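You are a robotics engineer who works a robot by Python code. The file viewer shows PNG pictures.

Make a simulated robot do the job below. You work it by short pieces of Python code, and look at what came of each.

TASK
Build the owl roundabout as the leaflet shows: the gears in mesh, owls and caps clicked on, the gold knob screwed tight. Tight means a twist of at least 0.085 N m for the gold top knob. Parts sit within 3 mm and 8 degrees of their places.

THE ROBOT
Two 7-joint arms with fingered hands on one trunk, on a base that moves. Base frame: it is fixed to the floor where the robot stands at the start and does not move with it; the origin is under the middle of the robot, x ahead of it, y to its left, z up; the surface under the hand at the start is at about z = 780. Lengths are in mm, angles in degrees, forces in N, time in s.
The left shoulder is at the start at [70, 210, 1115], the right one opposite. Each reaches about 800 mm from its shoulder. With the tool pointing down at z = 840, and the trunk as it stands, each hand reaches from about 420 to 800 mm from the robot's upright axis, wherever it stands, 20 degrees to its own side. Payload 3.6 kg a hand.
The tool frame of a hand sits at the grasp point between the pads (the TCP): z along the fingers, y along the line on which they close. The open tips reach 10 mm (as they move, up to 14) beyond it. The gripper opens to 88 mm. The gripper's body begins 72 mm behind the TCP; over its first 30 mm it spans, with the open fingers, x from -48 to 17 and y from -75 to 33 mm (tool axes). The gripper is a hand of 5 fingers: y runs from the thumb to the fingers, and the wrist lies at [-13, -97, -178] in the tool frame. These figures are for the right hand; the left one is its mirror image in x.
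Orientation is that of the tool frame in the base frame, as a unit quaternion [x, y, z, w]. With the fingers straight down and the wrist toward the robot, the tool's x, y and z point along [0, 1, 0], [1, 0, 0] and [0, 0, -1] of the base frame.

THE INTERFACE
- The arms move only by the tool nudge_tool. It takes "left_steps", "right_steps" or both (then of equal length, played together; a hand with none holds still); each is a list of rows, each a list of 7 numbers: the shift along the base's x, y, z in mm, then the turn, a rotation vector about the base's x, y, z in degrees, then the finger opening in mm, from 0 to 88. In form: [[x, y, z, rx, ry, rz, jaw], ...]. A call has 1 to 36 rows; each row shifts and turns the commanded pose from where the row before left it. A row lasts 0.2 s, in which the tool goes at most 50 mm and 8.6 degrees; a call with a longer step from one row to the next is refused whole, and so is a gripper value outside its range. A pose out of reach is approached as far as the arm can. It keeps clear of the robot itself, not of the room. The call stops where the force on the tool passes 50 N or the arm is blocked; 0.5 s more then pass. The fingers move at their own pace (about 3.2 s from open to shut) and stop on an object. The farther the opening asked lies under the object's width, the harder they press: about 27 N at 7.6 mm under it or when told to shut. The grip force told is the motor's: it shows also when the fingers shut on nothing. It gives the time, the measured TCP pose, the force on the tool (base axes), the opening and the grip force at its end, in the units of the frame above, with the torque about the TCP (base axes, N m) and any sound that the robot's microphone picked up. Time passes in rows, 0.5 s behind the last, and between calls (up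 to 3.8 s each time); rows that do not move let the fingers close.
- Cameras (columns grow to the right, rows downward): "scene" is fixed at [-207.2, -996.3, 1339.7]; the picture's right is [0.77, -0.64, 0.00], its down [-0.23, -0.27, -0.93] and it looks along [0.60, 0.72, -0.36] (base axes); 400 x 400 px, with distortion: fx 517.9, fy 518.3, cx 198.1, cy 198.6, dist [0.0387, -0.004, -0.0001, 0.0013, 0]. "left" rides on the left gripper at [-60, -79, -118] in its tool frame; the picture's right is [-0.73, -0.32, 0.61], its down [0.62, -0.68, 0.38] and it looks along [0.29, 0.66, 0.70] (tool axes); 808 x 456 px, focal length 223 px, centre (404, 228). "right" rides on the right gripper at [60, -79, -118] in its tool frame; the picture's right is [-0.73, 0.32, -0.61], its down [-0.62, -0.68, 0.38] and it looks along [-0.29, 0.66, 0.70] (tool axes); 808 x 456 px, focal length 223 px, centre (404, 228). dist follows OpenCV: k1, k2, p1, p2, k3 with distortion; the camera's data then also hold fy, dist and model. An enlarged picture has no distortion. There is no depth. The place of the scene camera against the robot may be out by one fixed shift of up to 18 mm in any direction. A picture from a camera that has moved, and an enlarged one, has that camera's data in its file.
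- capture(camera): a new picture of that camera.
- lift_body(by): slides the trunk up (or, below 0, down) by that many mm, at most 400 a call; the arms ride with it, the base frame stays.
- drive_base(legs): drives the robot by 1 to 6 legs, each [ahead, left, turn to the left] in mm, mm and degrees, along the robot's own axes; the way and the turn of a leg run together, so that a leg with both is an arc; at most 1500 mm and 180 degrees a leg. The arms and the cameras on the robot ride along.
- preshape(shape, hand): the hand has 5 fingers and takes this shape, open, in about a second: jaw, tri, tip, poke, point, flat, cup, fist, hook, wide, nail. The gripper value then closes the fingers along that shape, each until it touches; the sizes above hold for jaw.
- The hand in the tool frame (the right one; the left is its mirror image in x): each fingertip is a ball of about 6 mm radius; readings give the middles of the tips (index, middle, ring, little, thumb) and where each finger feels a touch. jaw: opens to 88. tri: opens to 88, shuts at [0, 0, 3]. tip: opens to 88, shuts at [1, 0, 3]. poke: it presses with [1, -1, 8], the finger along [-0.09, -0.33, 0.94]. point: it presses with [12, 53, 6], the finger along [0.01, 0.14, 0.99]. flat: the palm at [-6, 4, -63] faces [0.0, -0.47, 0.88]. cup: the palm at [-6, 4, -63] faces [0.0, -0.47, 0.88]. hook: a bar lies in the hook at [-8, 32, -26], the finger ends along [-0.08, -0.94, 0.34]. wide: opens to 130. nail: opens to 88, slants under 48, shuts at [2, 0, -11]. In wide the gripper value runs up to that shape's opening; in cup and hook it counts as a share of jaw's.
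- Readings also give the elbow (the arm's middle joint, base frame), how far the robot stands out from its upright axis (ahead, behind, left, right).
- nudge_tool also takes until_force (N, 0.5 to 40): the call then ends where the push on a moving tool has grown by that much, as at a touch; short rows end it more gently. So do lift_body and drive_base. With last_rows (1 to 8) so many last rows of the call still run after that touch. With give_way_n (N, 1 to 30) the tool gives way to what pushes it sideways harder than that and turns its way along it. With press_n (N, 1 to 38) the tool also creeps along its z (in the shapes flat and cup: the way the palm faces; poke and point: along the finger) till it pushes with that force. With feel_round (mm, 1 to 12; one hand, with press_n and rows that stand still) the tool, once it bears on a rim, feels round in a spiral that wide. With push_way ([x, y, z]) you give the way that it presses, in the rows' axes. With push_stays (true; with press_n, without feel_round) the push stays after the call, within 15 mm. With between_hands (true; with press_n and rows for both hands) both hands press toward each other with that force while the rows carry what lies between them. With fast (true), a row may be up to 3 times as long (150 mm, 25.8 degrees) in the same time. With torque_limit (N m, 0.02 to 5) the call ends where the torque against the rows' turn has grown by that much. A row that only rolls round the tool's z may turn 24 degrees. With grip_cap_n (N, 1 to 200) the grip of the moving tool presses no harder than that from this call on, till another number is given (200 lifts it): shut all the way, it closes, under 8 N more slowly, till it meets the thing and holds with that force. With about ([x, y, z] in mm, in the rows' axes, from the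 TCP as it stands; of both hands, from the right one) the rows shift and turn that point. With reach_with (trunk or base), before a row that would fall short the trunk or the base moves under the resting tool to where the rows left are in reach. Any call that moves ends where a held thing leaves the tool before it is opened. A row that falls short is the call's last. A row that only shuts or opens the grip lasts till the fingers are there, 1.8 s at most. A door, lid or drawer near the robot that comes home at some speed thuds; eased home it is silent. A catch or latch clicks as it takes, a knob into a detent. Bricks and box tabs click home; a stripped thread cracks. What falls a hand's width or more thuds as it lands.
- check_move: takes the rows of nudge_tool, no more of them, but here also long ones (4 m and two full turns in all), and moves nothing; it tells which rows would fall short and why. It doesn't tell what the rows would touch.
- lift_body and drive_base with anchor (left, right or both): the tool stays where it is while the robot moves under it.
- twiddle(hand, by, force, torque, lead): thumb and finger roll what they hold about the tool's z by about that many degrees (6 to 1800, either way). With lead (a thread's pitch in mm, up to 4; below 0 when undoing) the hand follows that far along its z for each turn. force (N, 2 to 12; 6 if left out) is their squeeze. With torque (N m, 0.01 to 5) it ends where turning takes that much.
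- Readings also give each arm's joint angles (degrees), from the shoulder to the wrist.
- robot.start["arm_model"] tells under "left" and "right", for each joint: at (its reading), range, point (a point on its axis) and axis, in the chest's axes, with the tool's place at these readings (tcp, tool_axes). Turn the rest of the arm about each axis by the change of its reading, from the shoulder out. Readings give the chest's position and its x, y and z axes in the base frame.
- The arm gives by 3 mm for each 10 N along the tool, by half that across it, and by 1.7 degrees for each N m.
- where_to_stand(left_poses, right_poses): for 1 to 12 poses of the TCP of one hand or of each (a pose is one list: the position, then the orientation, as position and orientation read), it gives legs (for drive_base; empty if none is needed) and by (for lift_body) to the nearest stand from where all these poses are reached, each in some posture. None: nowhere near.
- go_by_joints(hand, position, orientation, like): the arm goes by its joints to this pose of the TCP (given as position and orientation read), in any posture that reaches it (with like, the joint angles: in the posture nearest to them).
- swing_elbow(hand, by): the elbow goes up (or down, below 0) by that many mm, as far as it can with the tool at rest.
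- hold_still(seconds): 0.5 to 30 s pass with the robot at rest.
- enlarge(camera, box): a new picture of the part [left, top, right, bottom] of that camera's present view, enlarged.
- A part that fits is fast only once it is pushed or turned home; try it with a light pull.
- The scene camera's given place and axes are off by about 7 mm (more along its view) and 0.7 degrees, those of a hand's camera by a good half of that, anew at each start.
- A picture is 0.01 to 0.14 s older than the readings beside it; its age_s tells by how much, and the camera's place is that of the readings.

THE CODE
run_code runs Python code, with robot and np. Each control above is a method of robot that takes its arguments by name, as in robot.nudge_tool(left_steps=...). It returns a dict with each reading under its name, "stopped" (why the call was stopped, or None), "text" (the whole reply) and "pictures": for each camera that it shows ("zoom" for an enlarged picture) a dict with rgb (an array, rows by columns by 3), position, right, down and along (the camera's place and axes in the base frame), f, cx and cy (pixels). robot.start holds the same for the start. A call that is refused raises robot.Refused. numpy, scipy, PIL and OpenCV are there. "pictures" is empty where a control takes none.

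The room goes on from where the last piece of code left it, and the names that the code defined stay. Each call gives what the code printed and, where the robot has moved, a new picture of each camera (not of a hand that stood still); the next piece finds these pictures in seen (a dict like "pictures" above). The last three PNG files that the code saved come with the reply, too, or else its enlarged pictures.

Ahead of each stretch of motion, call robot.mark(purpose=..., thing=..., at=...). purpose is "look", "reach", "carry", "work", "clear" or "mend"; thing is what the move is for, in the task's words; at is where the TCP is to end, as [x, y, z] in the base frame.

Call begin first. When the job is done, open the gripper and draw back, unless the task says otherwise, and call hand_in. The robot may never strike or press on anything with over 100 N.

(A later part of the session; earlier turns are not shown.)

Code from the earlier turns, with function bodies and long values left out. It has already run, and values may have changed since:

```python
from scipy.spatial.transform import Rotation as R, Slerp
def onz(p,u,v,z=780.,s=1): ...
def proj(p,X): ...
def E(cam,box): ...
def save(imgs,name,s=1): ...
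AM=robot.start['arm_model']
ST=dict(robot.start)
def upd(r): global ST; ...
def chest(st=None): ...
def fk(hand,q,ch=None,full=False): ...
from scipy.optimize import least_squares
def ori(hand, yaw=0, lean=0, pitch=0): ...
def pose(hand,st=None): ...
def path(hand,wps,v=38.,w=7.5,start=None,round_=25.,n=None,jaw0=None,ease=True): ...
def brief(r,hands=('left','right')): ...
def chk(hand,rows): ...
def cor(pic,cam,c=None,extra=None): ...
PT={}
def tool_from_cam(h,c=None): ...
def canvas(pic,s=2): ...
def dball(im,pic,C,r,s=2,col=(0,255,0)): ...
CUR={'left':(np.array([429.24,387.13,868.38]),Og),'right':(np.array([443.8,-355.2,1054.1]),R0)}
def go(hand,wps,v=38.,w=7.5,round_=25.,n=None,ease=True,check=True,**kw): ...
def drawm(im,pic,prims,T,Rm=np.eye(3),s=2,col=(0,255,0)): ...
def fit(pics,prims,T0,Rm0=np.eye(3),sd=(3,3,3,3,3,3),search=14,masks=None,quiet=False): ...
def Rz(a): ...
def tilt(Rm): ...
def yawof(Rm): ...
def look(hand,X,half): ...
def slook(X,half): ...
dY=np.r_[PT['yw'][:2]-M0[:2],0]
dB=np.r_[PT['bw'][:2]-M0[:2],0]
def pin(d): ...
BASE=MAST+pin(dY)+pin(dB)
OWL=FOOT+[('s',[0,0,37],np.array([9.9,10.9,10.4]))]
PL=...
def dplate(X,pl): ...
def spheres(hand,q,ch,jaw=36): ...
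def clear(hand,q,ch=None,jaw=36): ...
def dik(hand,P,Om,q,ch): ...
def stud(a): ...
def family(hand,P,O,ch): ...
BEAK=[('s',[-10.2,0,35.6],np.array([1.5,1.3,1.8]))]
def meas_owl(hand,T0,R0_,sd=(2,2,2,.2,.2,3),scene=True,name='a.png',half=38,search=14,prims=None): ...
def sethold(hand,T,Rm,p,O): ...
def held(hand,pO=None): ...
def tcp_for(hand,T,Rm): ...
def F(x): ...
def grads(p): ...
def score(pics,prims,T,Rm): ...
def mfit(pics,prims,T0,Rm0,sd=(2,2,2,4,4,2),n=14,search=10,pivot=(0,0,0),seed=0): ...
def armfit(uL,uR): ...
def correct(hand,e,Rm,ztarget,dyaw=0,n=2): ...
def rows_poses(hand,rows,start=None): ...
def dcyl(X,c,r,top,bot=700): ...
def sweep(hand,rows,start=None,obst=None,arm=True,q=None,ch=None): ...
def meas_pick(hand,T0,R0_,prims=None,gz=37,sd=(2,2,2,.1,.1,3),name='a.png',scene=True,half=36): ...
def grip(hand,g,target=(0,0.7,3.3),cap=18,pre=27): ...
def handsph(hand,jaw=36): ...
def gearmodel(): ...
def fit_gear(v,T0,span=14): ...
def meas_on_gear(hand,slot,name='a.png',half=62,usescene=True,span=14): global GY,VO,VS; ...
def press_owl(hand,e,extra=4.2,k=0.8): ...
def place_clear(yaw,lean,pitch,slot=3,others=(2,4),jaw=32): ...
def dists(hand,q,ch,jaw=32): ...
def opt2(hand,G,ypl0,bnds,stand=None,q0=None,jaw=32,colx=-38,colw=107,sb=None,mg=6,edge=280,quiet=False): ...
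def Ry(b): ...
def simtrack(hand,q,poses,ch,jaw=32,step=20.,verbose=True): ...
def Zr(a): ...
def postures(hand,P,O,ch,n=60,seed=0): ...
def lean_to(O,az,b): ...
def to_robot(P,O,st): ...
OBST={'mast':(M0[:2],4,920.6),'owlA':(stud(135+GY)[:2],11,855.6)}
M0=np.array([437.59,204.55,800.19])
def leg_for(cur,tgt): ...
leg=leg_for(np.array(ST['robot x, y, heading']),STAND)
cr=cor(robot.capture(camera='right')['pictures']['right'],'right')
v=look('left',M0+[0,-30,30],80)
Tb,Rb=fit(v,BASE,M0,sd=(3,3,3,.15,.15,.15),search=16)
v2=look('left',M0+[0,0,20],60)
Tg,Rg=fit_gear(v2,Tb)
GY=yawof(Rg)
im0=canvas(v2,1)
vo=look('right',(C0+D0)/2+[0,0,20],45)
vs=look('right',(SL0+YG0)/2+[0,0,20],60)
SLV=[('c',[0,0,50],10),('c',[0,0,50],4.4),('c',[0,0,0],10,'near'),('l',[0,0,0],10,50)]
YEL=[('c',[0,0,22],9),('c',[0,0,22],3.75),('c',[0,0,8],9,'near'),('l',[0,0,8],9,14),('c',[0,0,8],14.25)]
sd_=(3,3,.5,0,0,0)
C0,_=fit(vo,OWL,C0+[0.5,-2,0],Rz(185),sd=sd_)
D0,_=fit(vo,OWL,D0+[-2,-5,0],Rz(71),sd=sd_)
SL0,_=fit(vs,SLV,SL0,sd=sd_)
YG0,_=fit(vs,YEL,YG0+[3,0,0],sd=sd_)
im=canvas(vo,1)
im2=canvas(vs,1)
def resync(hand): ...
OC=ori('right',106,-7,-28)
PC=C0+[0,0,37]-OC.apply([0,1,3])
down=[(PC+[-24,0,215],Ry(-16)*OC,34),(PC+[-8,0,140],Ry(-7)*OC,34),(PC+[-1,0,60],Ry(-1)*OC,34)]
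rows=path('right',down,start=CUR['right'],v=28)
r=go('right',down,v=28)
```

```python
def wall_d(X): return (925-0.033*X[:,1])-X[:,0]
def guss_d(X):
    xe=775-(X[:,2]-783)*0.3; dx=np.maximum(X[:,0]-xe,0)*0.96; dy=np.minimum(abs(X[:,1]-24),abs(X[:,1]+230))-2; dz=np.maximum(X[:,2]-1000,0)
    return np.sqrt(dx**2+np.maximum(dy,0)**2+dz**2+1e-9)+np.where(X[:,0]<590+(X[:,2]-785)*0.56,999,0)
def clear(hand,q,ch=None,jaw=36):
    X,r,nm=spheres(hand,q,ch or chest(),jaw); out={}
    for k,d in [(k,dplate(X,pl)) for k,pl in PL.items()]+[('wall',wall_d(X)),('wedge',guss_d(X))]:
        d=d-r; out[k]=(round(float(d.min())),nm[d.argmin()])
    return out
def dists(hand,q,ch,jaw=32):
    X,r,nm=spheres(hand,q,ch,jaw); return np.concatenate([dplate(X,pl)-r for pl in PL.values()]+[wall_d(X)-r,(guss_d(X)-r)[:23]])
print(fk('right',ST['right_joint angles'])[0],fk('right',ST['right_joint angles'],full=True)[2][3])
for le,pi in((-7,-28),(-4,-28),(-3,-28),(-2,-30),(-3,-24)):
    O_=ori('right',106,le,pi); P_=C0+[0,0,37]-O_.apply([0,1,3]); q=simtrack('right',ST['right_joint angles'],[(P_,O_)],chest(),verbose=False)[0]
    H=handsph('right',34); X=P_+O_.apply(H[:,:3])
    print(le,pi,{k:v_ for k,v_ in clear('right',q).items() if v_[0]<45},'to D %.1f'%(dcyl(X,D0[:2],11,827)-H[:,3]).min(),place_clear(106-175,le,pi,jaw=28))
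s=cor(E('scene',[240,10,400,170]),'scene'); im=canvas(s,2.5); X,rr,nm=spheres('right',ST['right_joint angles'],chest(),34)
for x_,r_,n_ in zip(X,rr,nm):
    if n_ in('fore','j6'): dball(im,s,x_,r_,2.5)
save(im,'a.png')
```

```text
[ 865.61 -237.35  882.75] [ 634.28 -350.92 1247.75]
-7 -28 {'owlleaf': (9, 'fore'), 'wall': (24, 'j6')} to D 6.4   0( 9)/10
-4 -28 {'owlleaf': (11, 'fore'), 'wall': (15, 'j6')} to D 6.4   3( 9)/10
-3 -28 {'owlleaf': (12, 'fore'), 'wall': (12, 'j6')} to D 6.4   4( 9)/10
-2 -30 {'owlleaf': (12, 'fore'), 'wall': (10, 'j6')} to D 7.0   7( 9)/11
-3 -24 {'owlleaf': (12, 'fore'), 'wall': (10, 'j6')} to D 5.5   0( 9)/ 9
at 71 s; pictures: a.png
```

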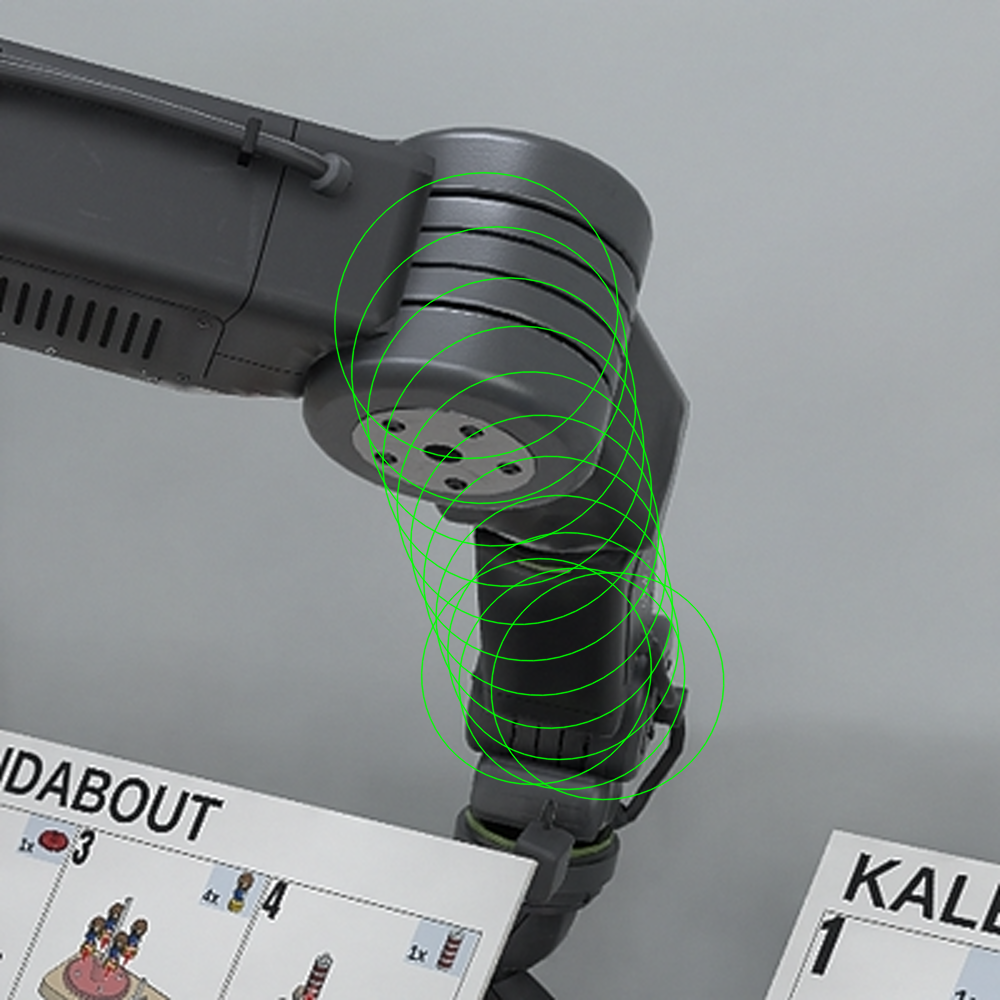

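```python
r=upd(robot.swing_elbow(hand='right',by=40)); brief(r,('right',)); print(clear('right',r['right_joint angles']))
v=look('right',(C0+D0)/2+[0,0,20],45); p,O=tool_from_cam('right')
Tc,_=mfit(v,OWL,C0,Rz(185),sd=(2,2,2,0,0,0),n=4,search=16); Td,_=mfit(v,OWL,D0,Rz(71),sd=(2,2,2,0,0,0),n=4,search=16); print(Tc-C0,Td-D0,p+C0-Tc)
im=canvas(v,1); drawm(im,v,OWL+BEAK,Tc,Rz(185),s=1); drawm(im,v,OWL+BEAK,Td,Rz(71),s=1); save(im,'b.png')
CUR['right']=((p+C0-Tc+CUR['right'][0])/2,CUR['right'][1])
OC=ori('right',106,-4,-28); PC=C0+[0,0,37]-OC.apply([0,0.7,3.3])
wps=[(PC+[0,2.5,22],OC,31),(PC+[0,0.5,2],OC,31)]
rows=path('right',wps,start=CUR['right'],v=14,round_=8); sweep('right',rows,obst={'D':(D0[:2],11,827.4)})
for pp,OO,j in rows_poses('right',rows)[::2]:
    H=handsph('right',31); X=pp+OO.apply(H[:,:3]); print(pp.round(),[(np.linalg.norm(X-(o_+[0,0,37]),axis=1)-H[:,3]-10.8).min().round(1) for o_ in(C0,D0)])
```

```text
stopped: None | t 72.8
  right [866.8, -236.2, 880.3] [-0.147, 0.956, -0.231, 0.103] F [-0.2, -0.6, 0.5] T [-0.01, -0.02, 0.01] gap 33.7 grip 0.2
    tips [[6.8, 22.8, 3.3], [-8.0, 22.4, 3.5], [-20.8, -6.4, -47.1], [-31.1, -6.6, -51.3], [0.3, -23.2, 1.9]] q [77.1, 80.4, -121.0, 82.2, 105.3, -37.5, -84.3] elbow [657.5, -338.9, 1281.6]
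{'owlleaf': (29, 'cam'), 'kal': (62, 'j6'), 'leftleaf': (352, 'hand'), 'wall': (31, 'j6'), 'wedge': (84, 'cam')}
[-0.9   1.1  -0.71] [-0.68  1.27 -1.62] [ 868.42 -237.08  879.32]
{'D': (8.8, 2, 7.0), 'owlleaf': (34, 'cam', 0.0), 'wall': (16, 'j6', 5.0)} q end [  65.   69. -119.   66.  121.  -35.  -95.] ik err 0.1
[ 868. -237.  880.] [np.float64(34.8), np.float64(57.3)]
[ 868. -237.  877.] [np.float64(32.5), np.float64(55.0)]
[ 868. -236.  873.] [np.float64(29.1), np.float64(51.5)]
[ 868. -236.  868.] [np.float64(24.7), np.float64(47.0)]
[ 868. -235.  861.] [np.float64(18.5), np.float64(40.3)]
[ 868. -235.  853.] [np.float64(12.9), np.float64(34.0)]
[ 868. -234.  845.] [np.float64(8.2), np.float64(28.0)]
[ 868. -235.  838.] [np.float64(4.5), np.float64(22.0)]
[ 869. -235.  831.] [np.float64(2.9), np.float64(17.5)]
[ 869. -236.  826.] [np.float64(2.9), np.float64(14.1)]
[ 869. -236.  824.] [np.float64(3.4), np.float64(12.6)]
at 73 s; pictures: scene, b.png
```

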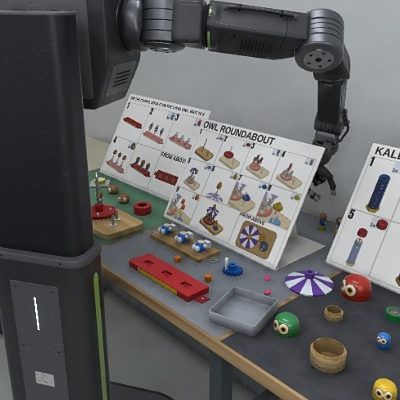

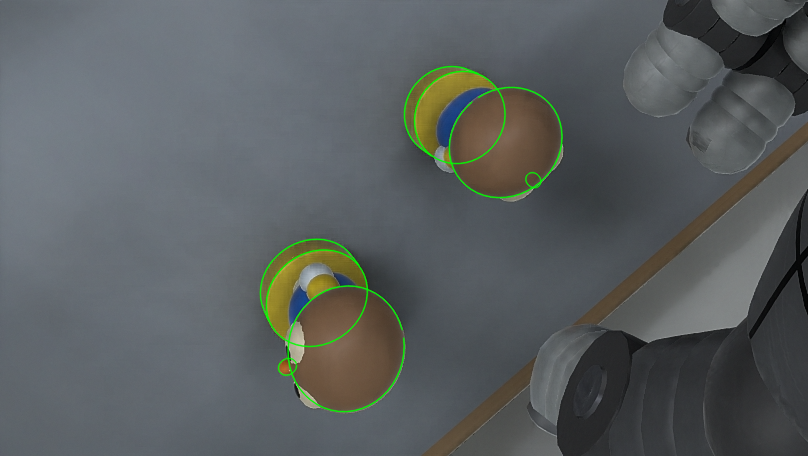

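```python
wps=[(PC+[0,0.5,22],OC,34),(PC+[0,0,0.5],OC,34)]
r=go('right',wps,v=14,round_=8); print(clear('right',r['right_joint angles']))
g,Rm=meas_pick('right',C0,Rz(185),sd=(2,2,2,.1,.1,.3))
```

```text
stopped: None | t 74.5
  right [867.0, -238.3, 821.6] [-0.143, 0.96, -0.232, 0.069] F [-0.2, -1.1, -0.3] T [0.03, 0.01, 0.02] gap 33.7 grip 0.1
    tips [[6.8, 22.8, 3.3], [-8.0, 22.4, 3.5], [-20.8, -6.4, -47.1], [-31.1, -6.6, -51.3], [0.3, -23.2, 1.9]] q [64.8, 70.1, -118.0, 67.8, 119.7, -35.0, -94.3] elbow [682.3, -299.1, 1248.1]
   * right joints allow a turn about the tool's z of : [20.0, -120.0]
    CUR [ 868.52 -236.46  820.92] cam-derived [ 867.16 -237.37  822.01] rot err [ 0.18 -0.15 -0.01]
{'owlleaf': (36, 'fore'), 'kal': (58, 'j6'), 'leftleaf': (351, 'j6'), 'wall': (21, 'j6'), 'wedge': (74, 'cam')}
seen at [ 867.48 -236.95  779.96] tilt [-0.11 -0.18] yaw -175.04 grip point in tool [-0.    2.56  4.37]
at 75 s; pictures: scene, right, a.png
```

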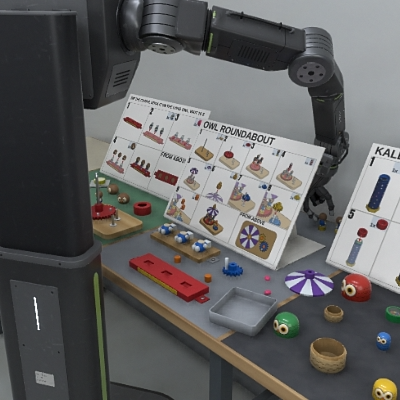

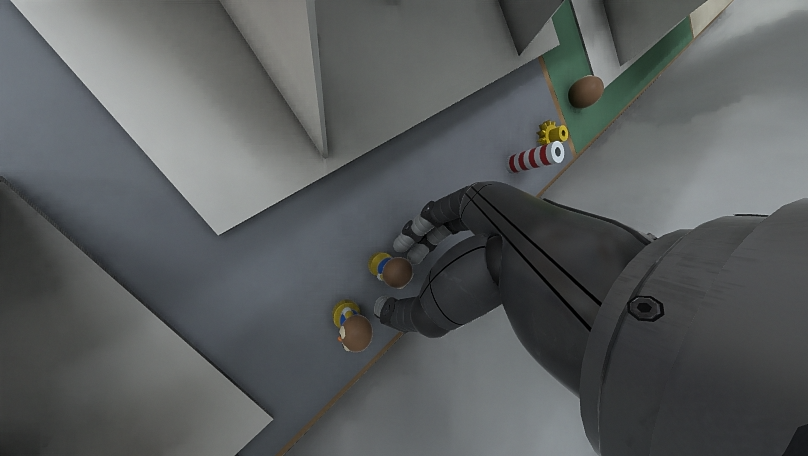

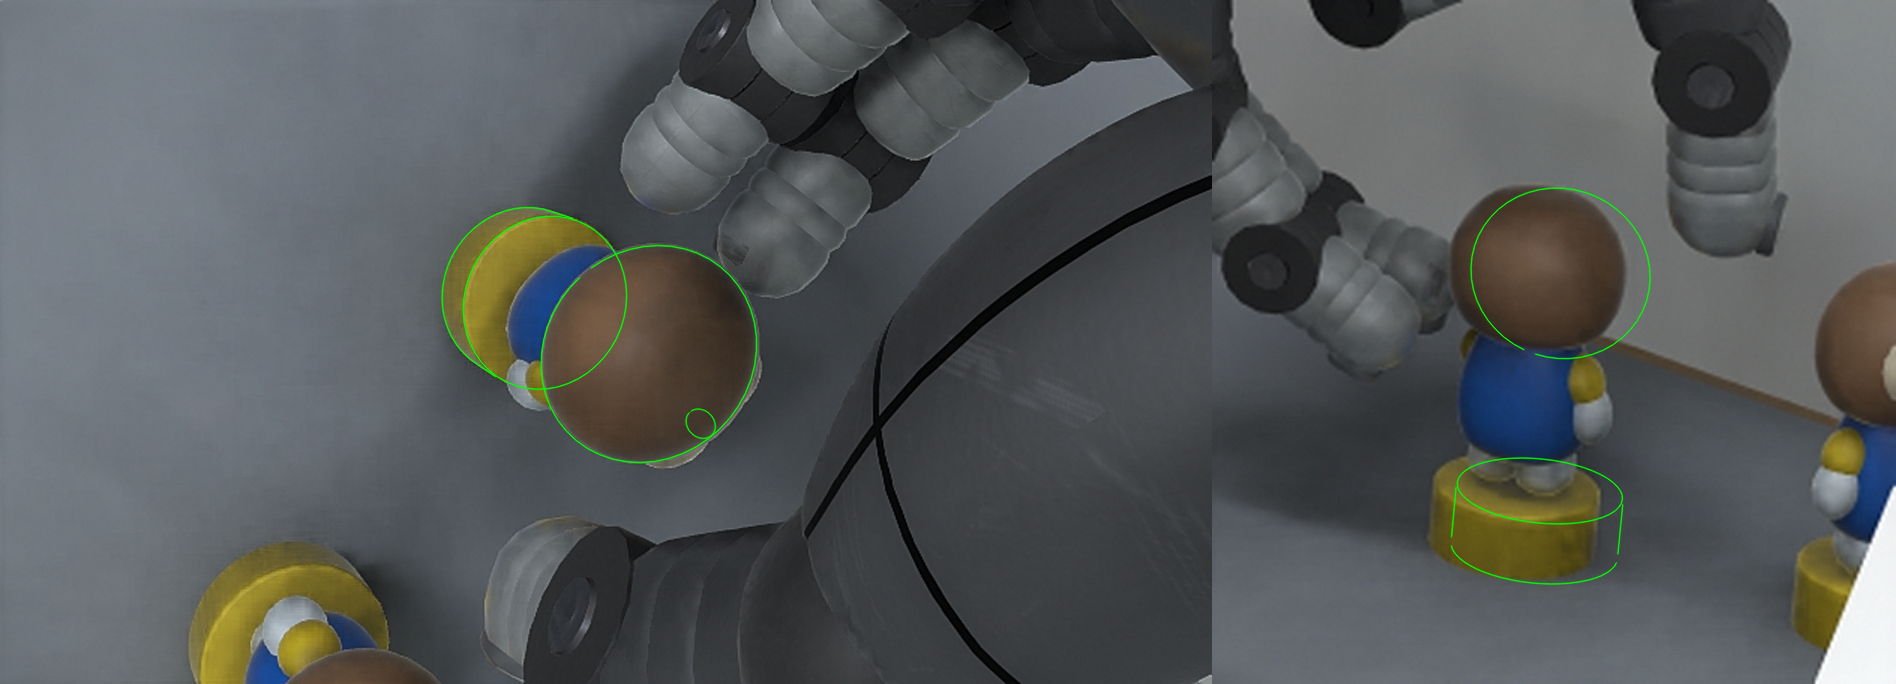

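```python
r=grip('right',g,target=(0,0.7,3.0),cap=9,pre=26)
sref=slook(C0+[0,0,28],42)
g,Rm=meas_pick('right',C0,Rz(185),sd=(2,2,2,5,5,.3))
```

```text
stopped: None | t 76.7
  right [866.0, -237.0, 821.4] [-0.143, 0.96, -0.232, 0.069] F [0.4, 0.3, 0.5] T [-0.04, -0.02, -0.02] gap 14.2 grip 9.0
    tips [[8.0, 11.6, 2.8], [-7.7, 11.9, 3.0], [-20.8, -6.5, -51.4], [-30.2, -6.9, -57.0], [0.2, -14.8, 2.6]] q [64.3, 69.6, -117.8, 67.3, 120.0, -34.7, -94.5] elbow [682.9, -300.4, 1247.6]
   * left_mean force : [0.13, -0.1, -0.44]
   * right_mean force : [-0.01, 0.04, 0.17]
   * right_touch : [[5.8, 10.9, 3.8], [-4.5, 8.9, 1.6], None, None, [0.4, -9.6, 2.8]]
   * right joints allow a turn about the tool's z of : [20.0, -120.0]
seen at [ 868.23 -237.8   780.73] tilt [-0.91 -1.15] yaw -175.02 grip point in tool [ 0.56 -0.04  1.75]
at 77 s; pictures: scene, right, a.png
```

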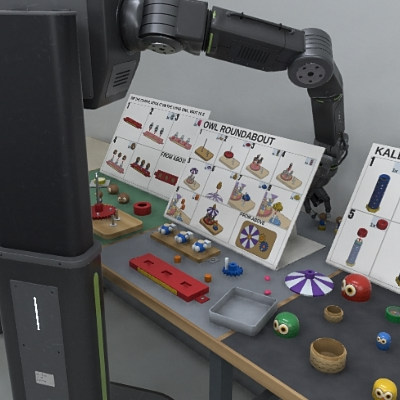

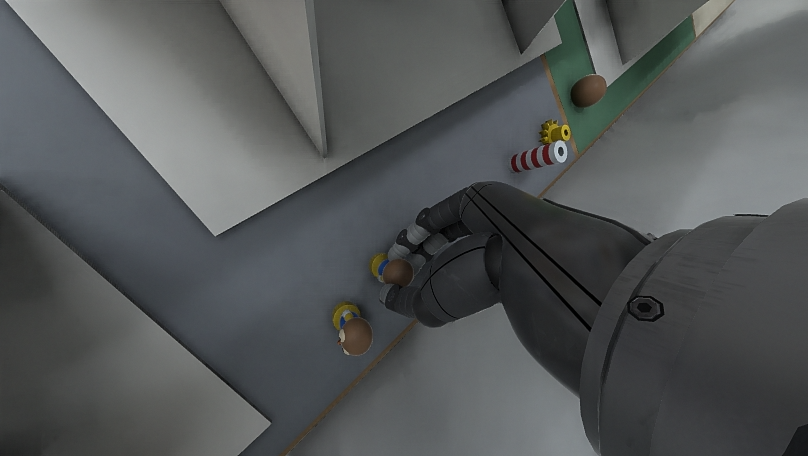

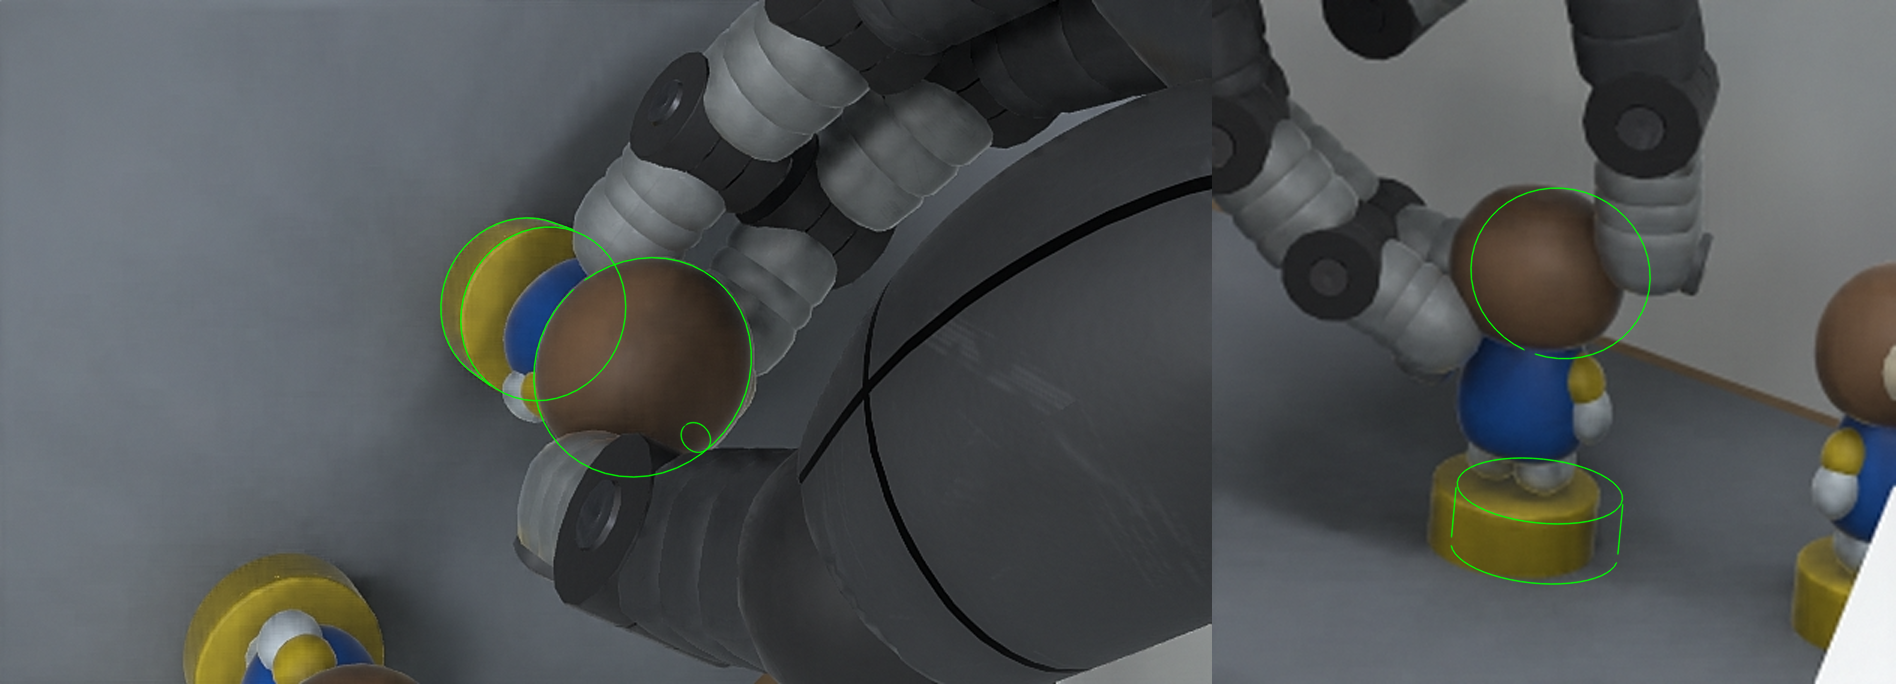

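```python
Pn,On=tcp_for('right',stud(225+GY),Rz(GY))
robot.mark(purpose='carry',thing='owl',at=F(Pn))
r=go('right',[(CUR['right'][0]+[0,1,22],None,0)],v=10,grip_cap_n=15)
def meas_held(hand,prims=None,gz=37,sd=(2,2,2,6,6,.3),name='a.png',half=36,scene=True):
    prims=prims or OWL
    p,O=tool_from_cam(hand); T0,R0_=held(hand,(p,O)); v=look(hand,T0+R0_@[0,0,gz*0.6],half)
    T,Rm=mfit(v,prims,T0,R0_,sd=sd,n=16,pivot=(0,0,gz)); print('held: tilt',tilt(Rm),'change',R.from_matrix(Rm@R0_.T).as_rotvec(degrees=True),'grip point in tool',O.inv().apply(T+Rm@[0,0,gz]-p))
    im=canvas(v,1.5); drawm(im,v,prims,T,Rm,s=1.5); ims=[im]
    if scene:
        s=slook(T0+[0,0,28],42); im=canvas(s,1.71); Ts,Rs=fit(s,prims,T,Rm,sd=(2,2,2,0,0,0),search=20,quiet=True); drawm(im,s,prims,Ts,Rs,s=1.71); ims.append(im[:684])
    save(ims,name); sethold(hand,T,Rm,p,O); return T,Rm
T,Rm=meas_held('right')
```

```text
stopped: None | t 78.1
  right [866.6, -235.1, 841.5] [-0.143, 0.96, -0.232, 0.069] F [0.3, 0.0, 0.1] T [0.01, -0.03, -0.01] gap 12.1 grip 14.6
    tips [[8.0, 11.6, 2.8], [-7.1, 11.6, 3.6], [-22.0, -3.3, -55.1], [-31.4, -5.3, -59.1], [-0.2, -12.3, 1.5]] q [71.4, 72.2, -122.9, 72.0, 117.2, -35.7, -91.1] elbow [680.2, -305.5, 1262.7]
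   * right_touch : [[6.3, 9.3, 3.8], [-5.6, 9.5, 3.5], None, None, [0.4, -9.9, 2.9]]
   * right joints allow a turn about the tool's z of : [20.0, -130.0]
    CUR [ 868.58 -236.08  840.74] cam-derived [ 867.73 -234.47  840.34] rot err [ 0.29 -0.21 -0.07]
held: tilt [-1.22 -3.3 ] change [ 1.97 -0.26 -0.01] grip point in tool [0.97 0.33 1.97]
at 78 s; pictures: scene, right, a.png
```

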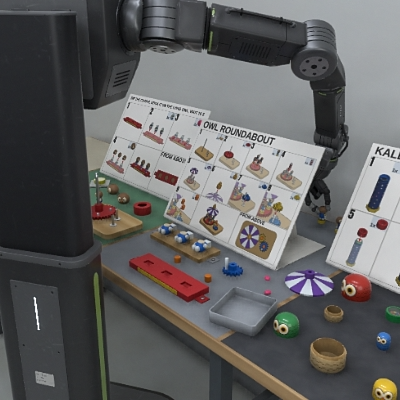

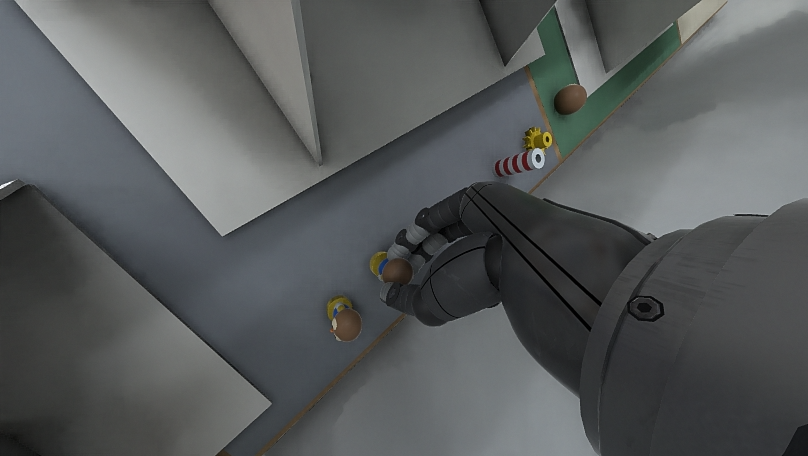

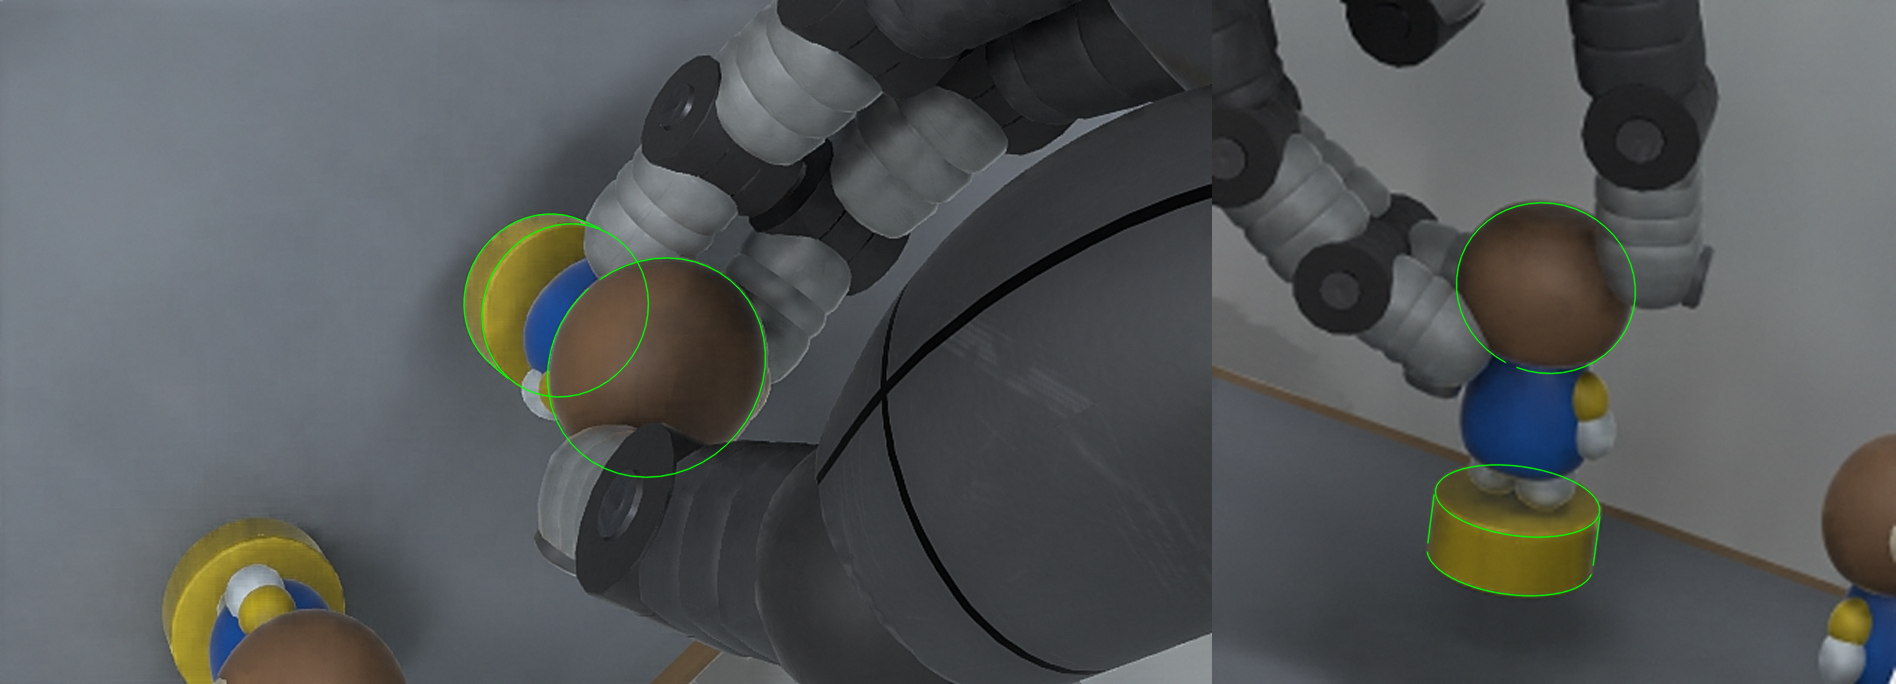

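```python
LOAD={'left':[],'right':[]}
def sweep(hand,rows,start=None,obst=None,arm=True,q=None,ch=None):
    res={}; q=np.array(ST[hand+'_joint angles'] if q is None else q,float); ch=ch or chest(); em=0; rg=np.array(AM[hand]['range']); lim=(999,0,0)
    def rec(k,d,w,i):
        if k not in res or d<res[k][0]: res[k]=(round(float(d),1),w,round(i/3,1))
    for i,(p,O,j) in enumerate(rows_poses(hand,rows,start)):
        H=handsph(hand,max(j,13)); X=p+O.apply(H[:,:3])
        for k,ob_ in (OBST if obst is None else obst).items():
            d=dcyl(X,*ob_)-H[:,3]; rec(k,d.min(),int(d.argmin()),i)
        if LOAD[hand] and j==0:
            T,Rm=held(hand,(p,O)); L=np.array(LOAD[hand],float); Y=T+L[:,:3]@Rm.T
            for k,pl in PL.items(): rec('load:'+k,(dplate(Y,pl)-L[:,3]).min(),'',i)
            rec('load:wall',(wall_d(Y)-L[:,3]).min(),'',i)
            for k,ob_ in (OBST if obst is None else obst).items(): rec('load:'+k,(dcyl(Y,*ob_)-L[:,3]).min(),'',i)
        if arm:
            q,e_=dik(hand,p,O.as_matrix(),q,ch); em=max(em,e_); m=np.minimum(q-rg[:,0],rg[:,1]-q); lim=min(lim,(round(float(m.min())),int(m.argmin())+1,round(i/3,1)))
            for k,(d,nm) in clear(hand,q,ch,max(j,13)).items(): rec(k,d,nm,i)
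    print({k:v_ for k,v_ in res.items() if v_[0]<45},'q end',q.round(),'elbow',fk(hand,q,ch,True)[2][3].round(),'ik err',round(em,1),'limit',lim); return q
def ylp(hand,O):
    s=least_squares(lambda x:(ori(hand,*x)*O.inv()).as_rotvec(),[np.degrees(np.arctan2(*O.apply([0,1,0])[[1,0]])),0,0]); return s.x.round(1)
LOAD['right']=[(0,0,4,11),(0,0,20,10)]
OBST={'mast':(M0[:2],4,920.8),'owl1':(stud(45+GY)[:2],11,855.6),'owl2':(stud(135+GY)[:2],11,855.6),'pinY':((M0+dY)[:2],3.3,830.2),'pinB':((M0+dB)[:2],3.3,830.2)}
Pn,On=tcp_for('right',stud(225+GY),Rz(GY)); print(Pn,ylp('right',On))
P1,O1=CUR['right']
wpsA=[(P1+[-2,0,45],Ry(-1)*O1,0),(P1+[-10,0,120],Ry(-7)*O1,0),(P1+[-26,4,200],Ry(-16)*O1,0),([822,-205,1112],lean_to(Zr(4)*O1,0,22),0),([780,-45,1122],lean_to(Zr(30)*O1,35,23),0),([705,75,1115],lean_to(Zr(65)*O1,70,23),0),([590,118,1040],lean_to(Zr(105)*O1,100,19),0)]
rowsA=path('right',wpsA,start=CUR['right'],v=38,w=7.4,round_=30); qA=sweep('right',rowsA); chk('right',rowsA)
wpsB=[([445,122,935],lean_to(Zr(-15)*On,140,5),0),(Pn+[-2,-16,48],On,0),(Pn+[0,0,13],On,0)]
rowsB=path('right',wpsB,start=(np.array(wpsA[-1][0],float),wpsA[-1][1]),v=30,w=7.4,round_=15); sweep('right',rowsB,start=(np.array(wpsA[-1][0],float),wpsA[-1][1]),q=qA); print(len(rowsB))
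print(place_clear(*ylp('right',On),jaw=13),place_clear(*ylp('right',On),jaw=28))
```

```text
[419.23 177.3  847.08] [-67.2  -1.9 -30.6]
{'load:owlleaf': (24.2, '', 16.3), 'owlleaf': (28.0, 'cam', 2.7), 'wall': (16.0, 'j6', 0.0)} q end [  89.   52. -110.  140.   76.  -57.  -92.] elbow [ 736. -197. 1303.] ik err 0.2 limit (3, 4, 20.7)
24 rows: every row is in reach
{'mast': (12.6, 9, 15.0), 'owl1': (40.9, 2, 15.0), 'owl2': (17.1, 2, 15.0), 'pinY': (29.5, 3, 15.0), 'pinB': (32.3, 7, 15.0), 'load:mast': (16.7, '', 15.0), 'load:owl1': (41.4, '', 15.0), 'load:owl2': (22.8, '', 15.0), 'load:pinY': (35.0, '', 13.7), 'load:pinB': (42.1, '', 12.3)} q end [  72.   -4. -129.  111.   63.  -67. -134.] elbow [ 651.   68. 1205.] ik err 0.2 limit (3, 4, 0.3)
15
  7( 9)/16   7( 9)/11
at 78 s; pictures: scene
```

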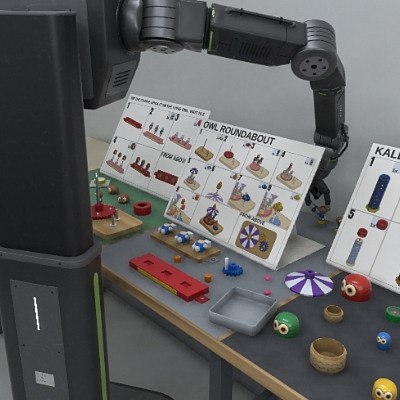

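```python
wpsA=[(P1+[-2,0,45],Ry(-1)*O1,0),(P1+[-10,0,120],Ry(-7)*O1,0),(P1+[-26,4,200],Ry(-16)*O1,0),([826,-205,1112],lean_to(Zr(4)*O1,0,21),0),([790,-35,1124],lean_to(Zr(30)*O1,35,21),0),([712,95,1118],lean_to(Zr(65)*O1,70,21),0),([590,135,1040],lean_to(Zr(105)*O1,100,18),0)]
rowsA=path('right',wpsA,start=CUR['right'],v=38,w=7.4,round_=30); qA=sweep('right',rowsA)
r=go('right',wpsA,v=38,w=7.4,round_=30); assert not r['stopped']
T,Rm=meas_held('right',scene=False,name='b.png')
Pn,On=tcp_for('right',stud(225+GY),Rz(GY)); print(Pn,ylp('right',On))
wpsB=[([445,124,935],lean_to(Zr(-15)*On,140,5),0),(Pn+[-2,-16,48],On,0),(Pn+[0,0,13],On,0)]
rowsB=path('right',wpsB,start=CUR['right'],v=30,w=7.4,round_=15); sweep('right',rowsB); chk('right',rowsB)
```

```text
{'load:owlleaf': (25.6, '', 17.3), 'owlleaf': (28.0, 'cam', 3.0), 'wall': (16.0, 'j6', 0.0)} q end [  89.   47. -108.  138.   77.  -58.  -91.] elbow [ 741. -174. 1302.] ik err 0.2 limit (6, 4, 22.3)
stopped: None | t 84.1
  right [587.5, 136.9, 1038.2] [0.806, -0.484, -0.009, -0.34] F [0.4, 0.9, 0.1] T [0.01, 0.0, 0.02] gap 12.2 grip 15.1
    tips [[7.4, 11.5, 2.6], [-8.0, 11.5, 3.2], [-22.0, -3.3, -55.1], [-31.4, -5.3, -59.1], [-0.8, -14.2, 1.5]] q [87.2, 47.5, -106.3, 137.8, 76.7, -59.0, -90.5] elbow [741.8, -175.4, 1295.6]
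   * right_touch : [[5.4, 10.2, 4.4], [-4.8, 9.4, 4.3], None, None, [0.5, -9.4, 3.2]]
   * right joints allow a turn about the tool's z of : [100.0, -110.0]
    CUR [ 590.  135. 1040.] cam-derived [ 589.36  138.21 1039.7 ] rot err [-0.12  0.25 -0.  ]
held: tilt [  7.74 -18.46] change [ 0.73  1.32 -0.  ] grip point in tool [0.24 0.59 2.44]
[419.88 177.54 847.59] [-66.1  -0.4 -31.3]
{'mast': (13.9, 5, 15.0), 'owl1': (40.6, 2, 15.0), 'owl2': (17.3, 2, 15.0), 'pinY': (29.6, 3, 15.0), 'pinB': (32.2, 7, 15.0), 'load:mast': (16.7, '', 15.0), 'load:owl1': (41.4, '', 15.0), 'load:owl2': (22.8, '', 15.0), 'load:pinY': (35.0, '', 13.7), 'load:pinB': (42.3, '', 12.3)} q end [  72.   -4. -129.  112.   60.  -68. -133.] elbow [ 652.   66. 1202.] ik err 0.2 limit (5, 4, 2.7)
15 rows: every row is in reach
at 84 s; pictures: scene, right, b.png
```

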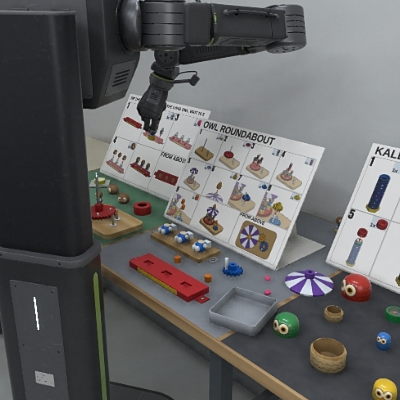

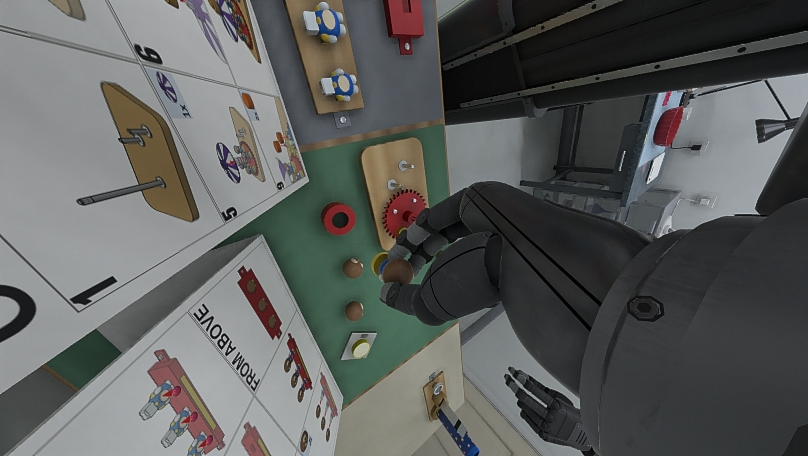

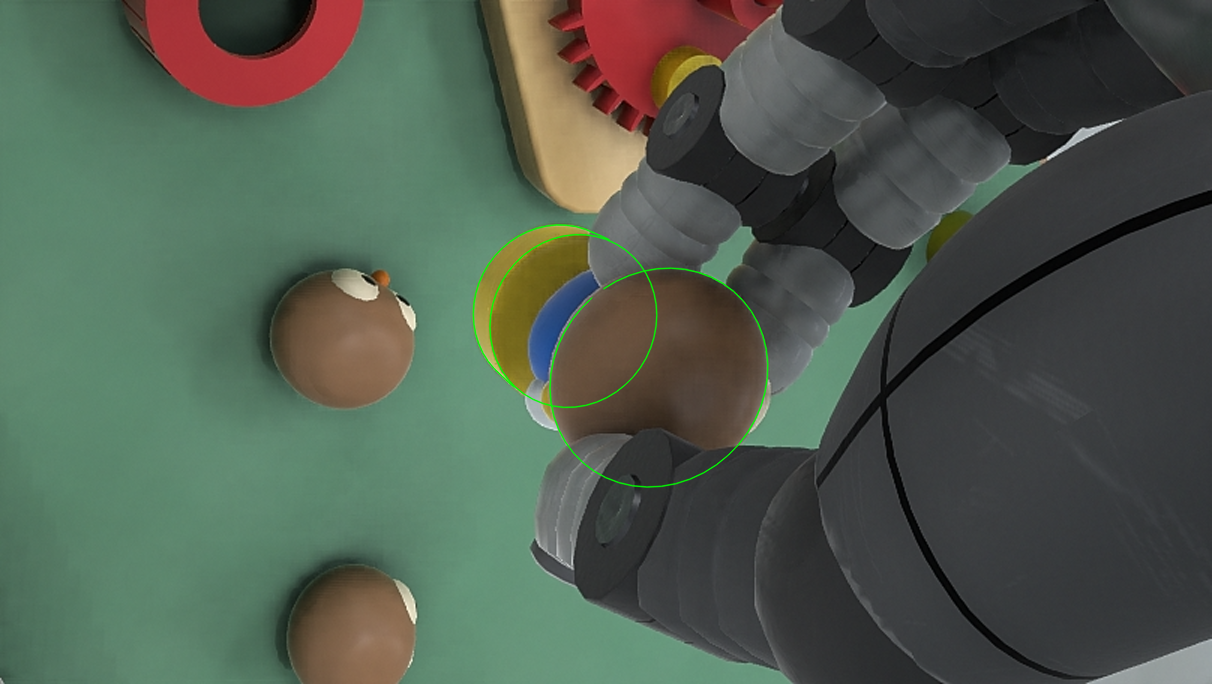

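```python
v=look('right',M0+[0,-60,15],60); p,O=tool_from_cam('right'); Tb,_=fit(v,pin(dY)+pin(dB),M0,sd=(3,3,1,0,0,0),search=16); print(p+M0-Tb)
CUR['right']=((p+M0-Tb+CUR['right'][0])/2,CUR['right'][1])
r=go('right',wpsB,v=30,w=7.4,round_=15,grip_cap_n=18)
e,Rm=meas_on_gear('right',3)
```

```text
fit: shift [[0.0, 2.0]] d [0.77 0.39 1.06 0.   0.   0.  ] +- [0.22 0.09 0.37 0.   0.   0.  ] inl 141 / 210
[ 588.59  137.82 1038.64]
stopped: None | t 87.6
  right [418.0, 177.8, 862.0] [0.942, 0.2, -0.062, -0.262] F [0.5, 0.1, -0.3] T [0.0, 0.0, -0.03] gap 12.2 grip 18.1
    tips [[7.2, 12.8, 2.7], [-8.0, 11.5, 3.2], [-22.0, -3.3, -55.1], [-31.4, -5.3, -59.1], [-0.3, -11.9, 1.8]] q [68.5, -1.3, -126.3, 112.2, 59.0, -72.2, -135.2] elbow [654.1, 52.2, 1187.3]
   * right_touch : [[5.0, 11.2, 6.5], [-4.8, 8.9, 5.0], None, None, [1.5, -10.2, 3.4]]
   * right joints allow a turn about the tool's z of : [310.0, -50.0]
    CUR [419.88 177.54 860.59] cam-derived [420.22 177.92 862.87] rot err [-0.19  0.38 -0.19]
gear yaw 10.88 tilt [0.17 0.02] hand/scene see gear at [1.01 0.   2.51] [-0.07 -0.08  0.14] | owl - stud [-1.21  0.68 13.66] owl tilt [ 1.33 -0.06] yaw 10.61 head in tool [0.69 0.04 1.67] TCP [419.21 177.92 860.37]
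at 88 s; pictures: scene, right, a.png
```

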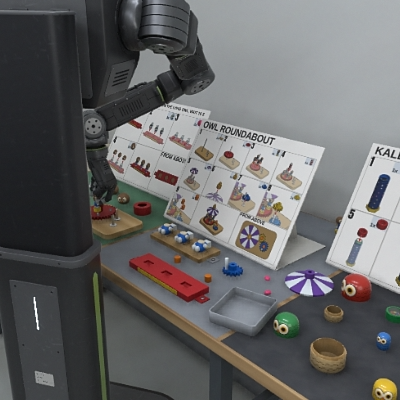

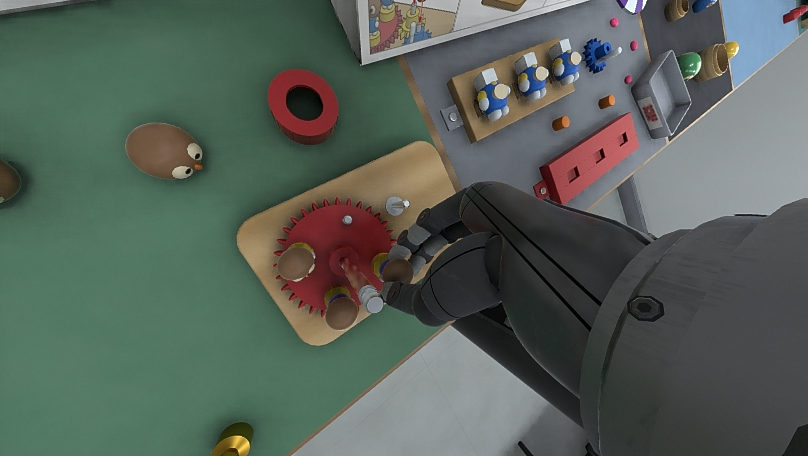

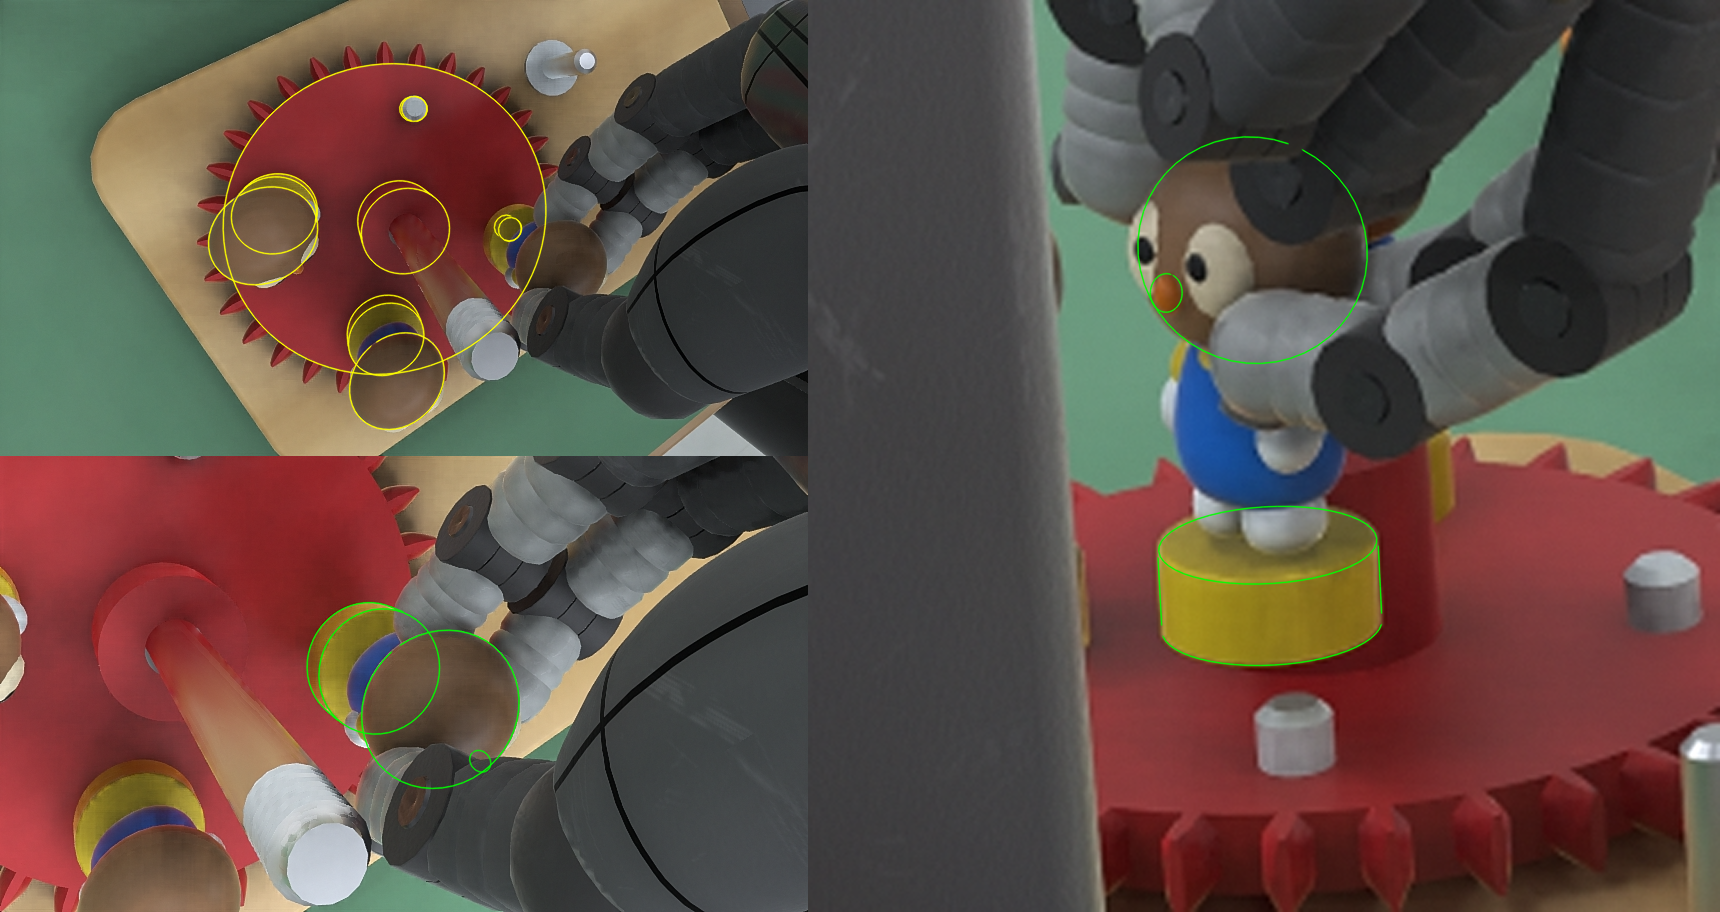

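```python
r=correct('right',e,Rm,7.6)
e,Rm=meas_on_gear('right',3)
```

```text
stopped: None | t 88.4
  right [418.3, 176.2, 854.7] [0.942, 0.204, -0.05, -0.26] F [0.0, -0.4, -0.7] T [0.02, -0.02, 0.0] gap 12.1 grip 18.2
    tips [[7.2, 12.3, 3.1], [-8.0, 11.5, 3.2], [-22.0, -3.3, -55.1], [-31.4, -5.3, -59.1], [-0.3, -11.9, 1.8]] q [66.6, -1.2, -126.1, 111.5, 57.0, -74.3, -135.1] elbow [650.5, 50.4, 1173.9]
   * right_touch : [[5.2, 11.8, 6.1], [-4.6, 9.0, 5.5], None, None, [0.2, -9.3, 3.1]]
   * right joints allow a turn about the tool's z of : [160.0, -40.0]
    CUR [419.52 177.28 854.3 ] cam-derived [418.55 177.37 855.74] rot err [ 0.02  0.33 -0.17]
gear yaw 10.95 tilt [0.09 0.13] hand/scene see gear at [-0.77  0.2   1.32] [-0.08 -0.09  0.07] | owl - stud [-0.09  0.11  7.63] owl tilt [-0.89 -0.5 ] yaw 10.6 head in tool [0.24 0.02 1.77] TCP [419.32 177.17 854.42]
at 88 s; pictures: scene, right, a.png
```

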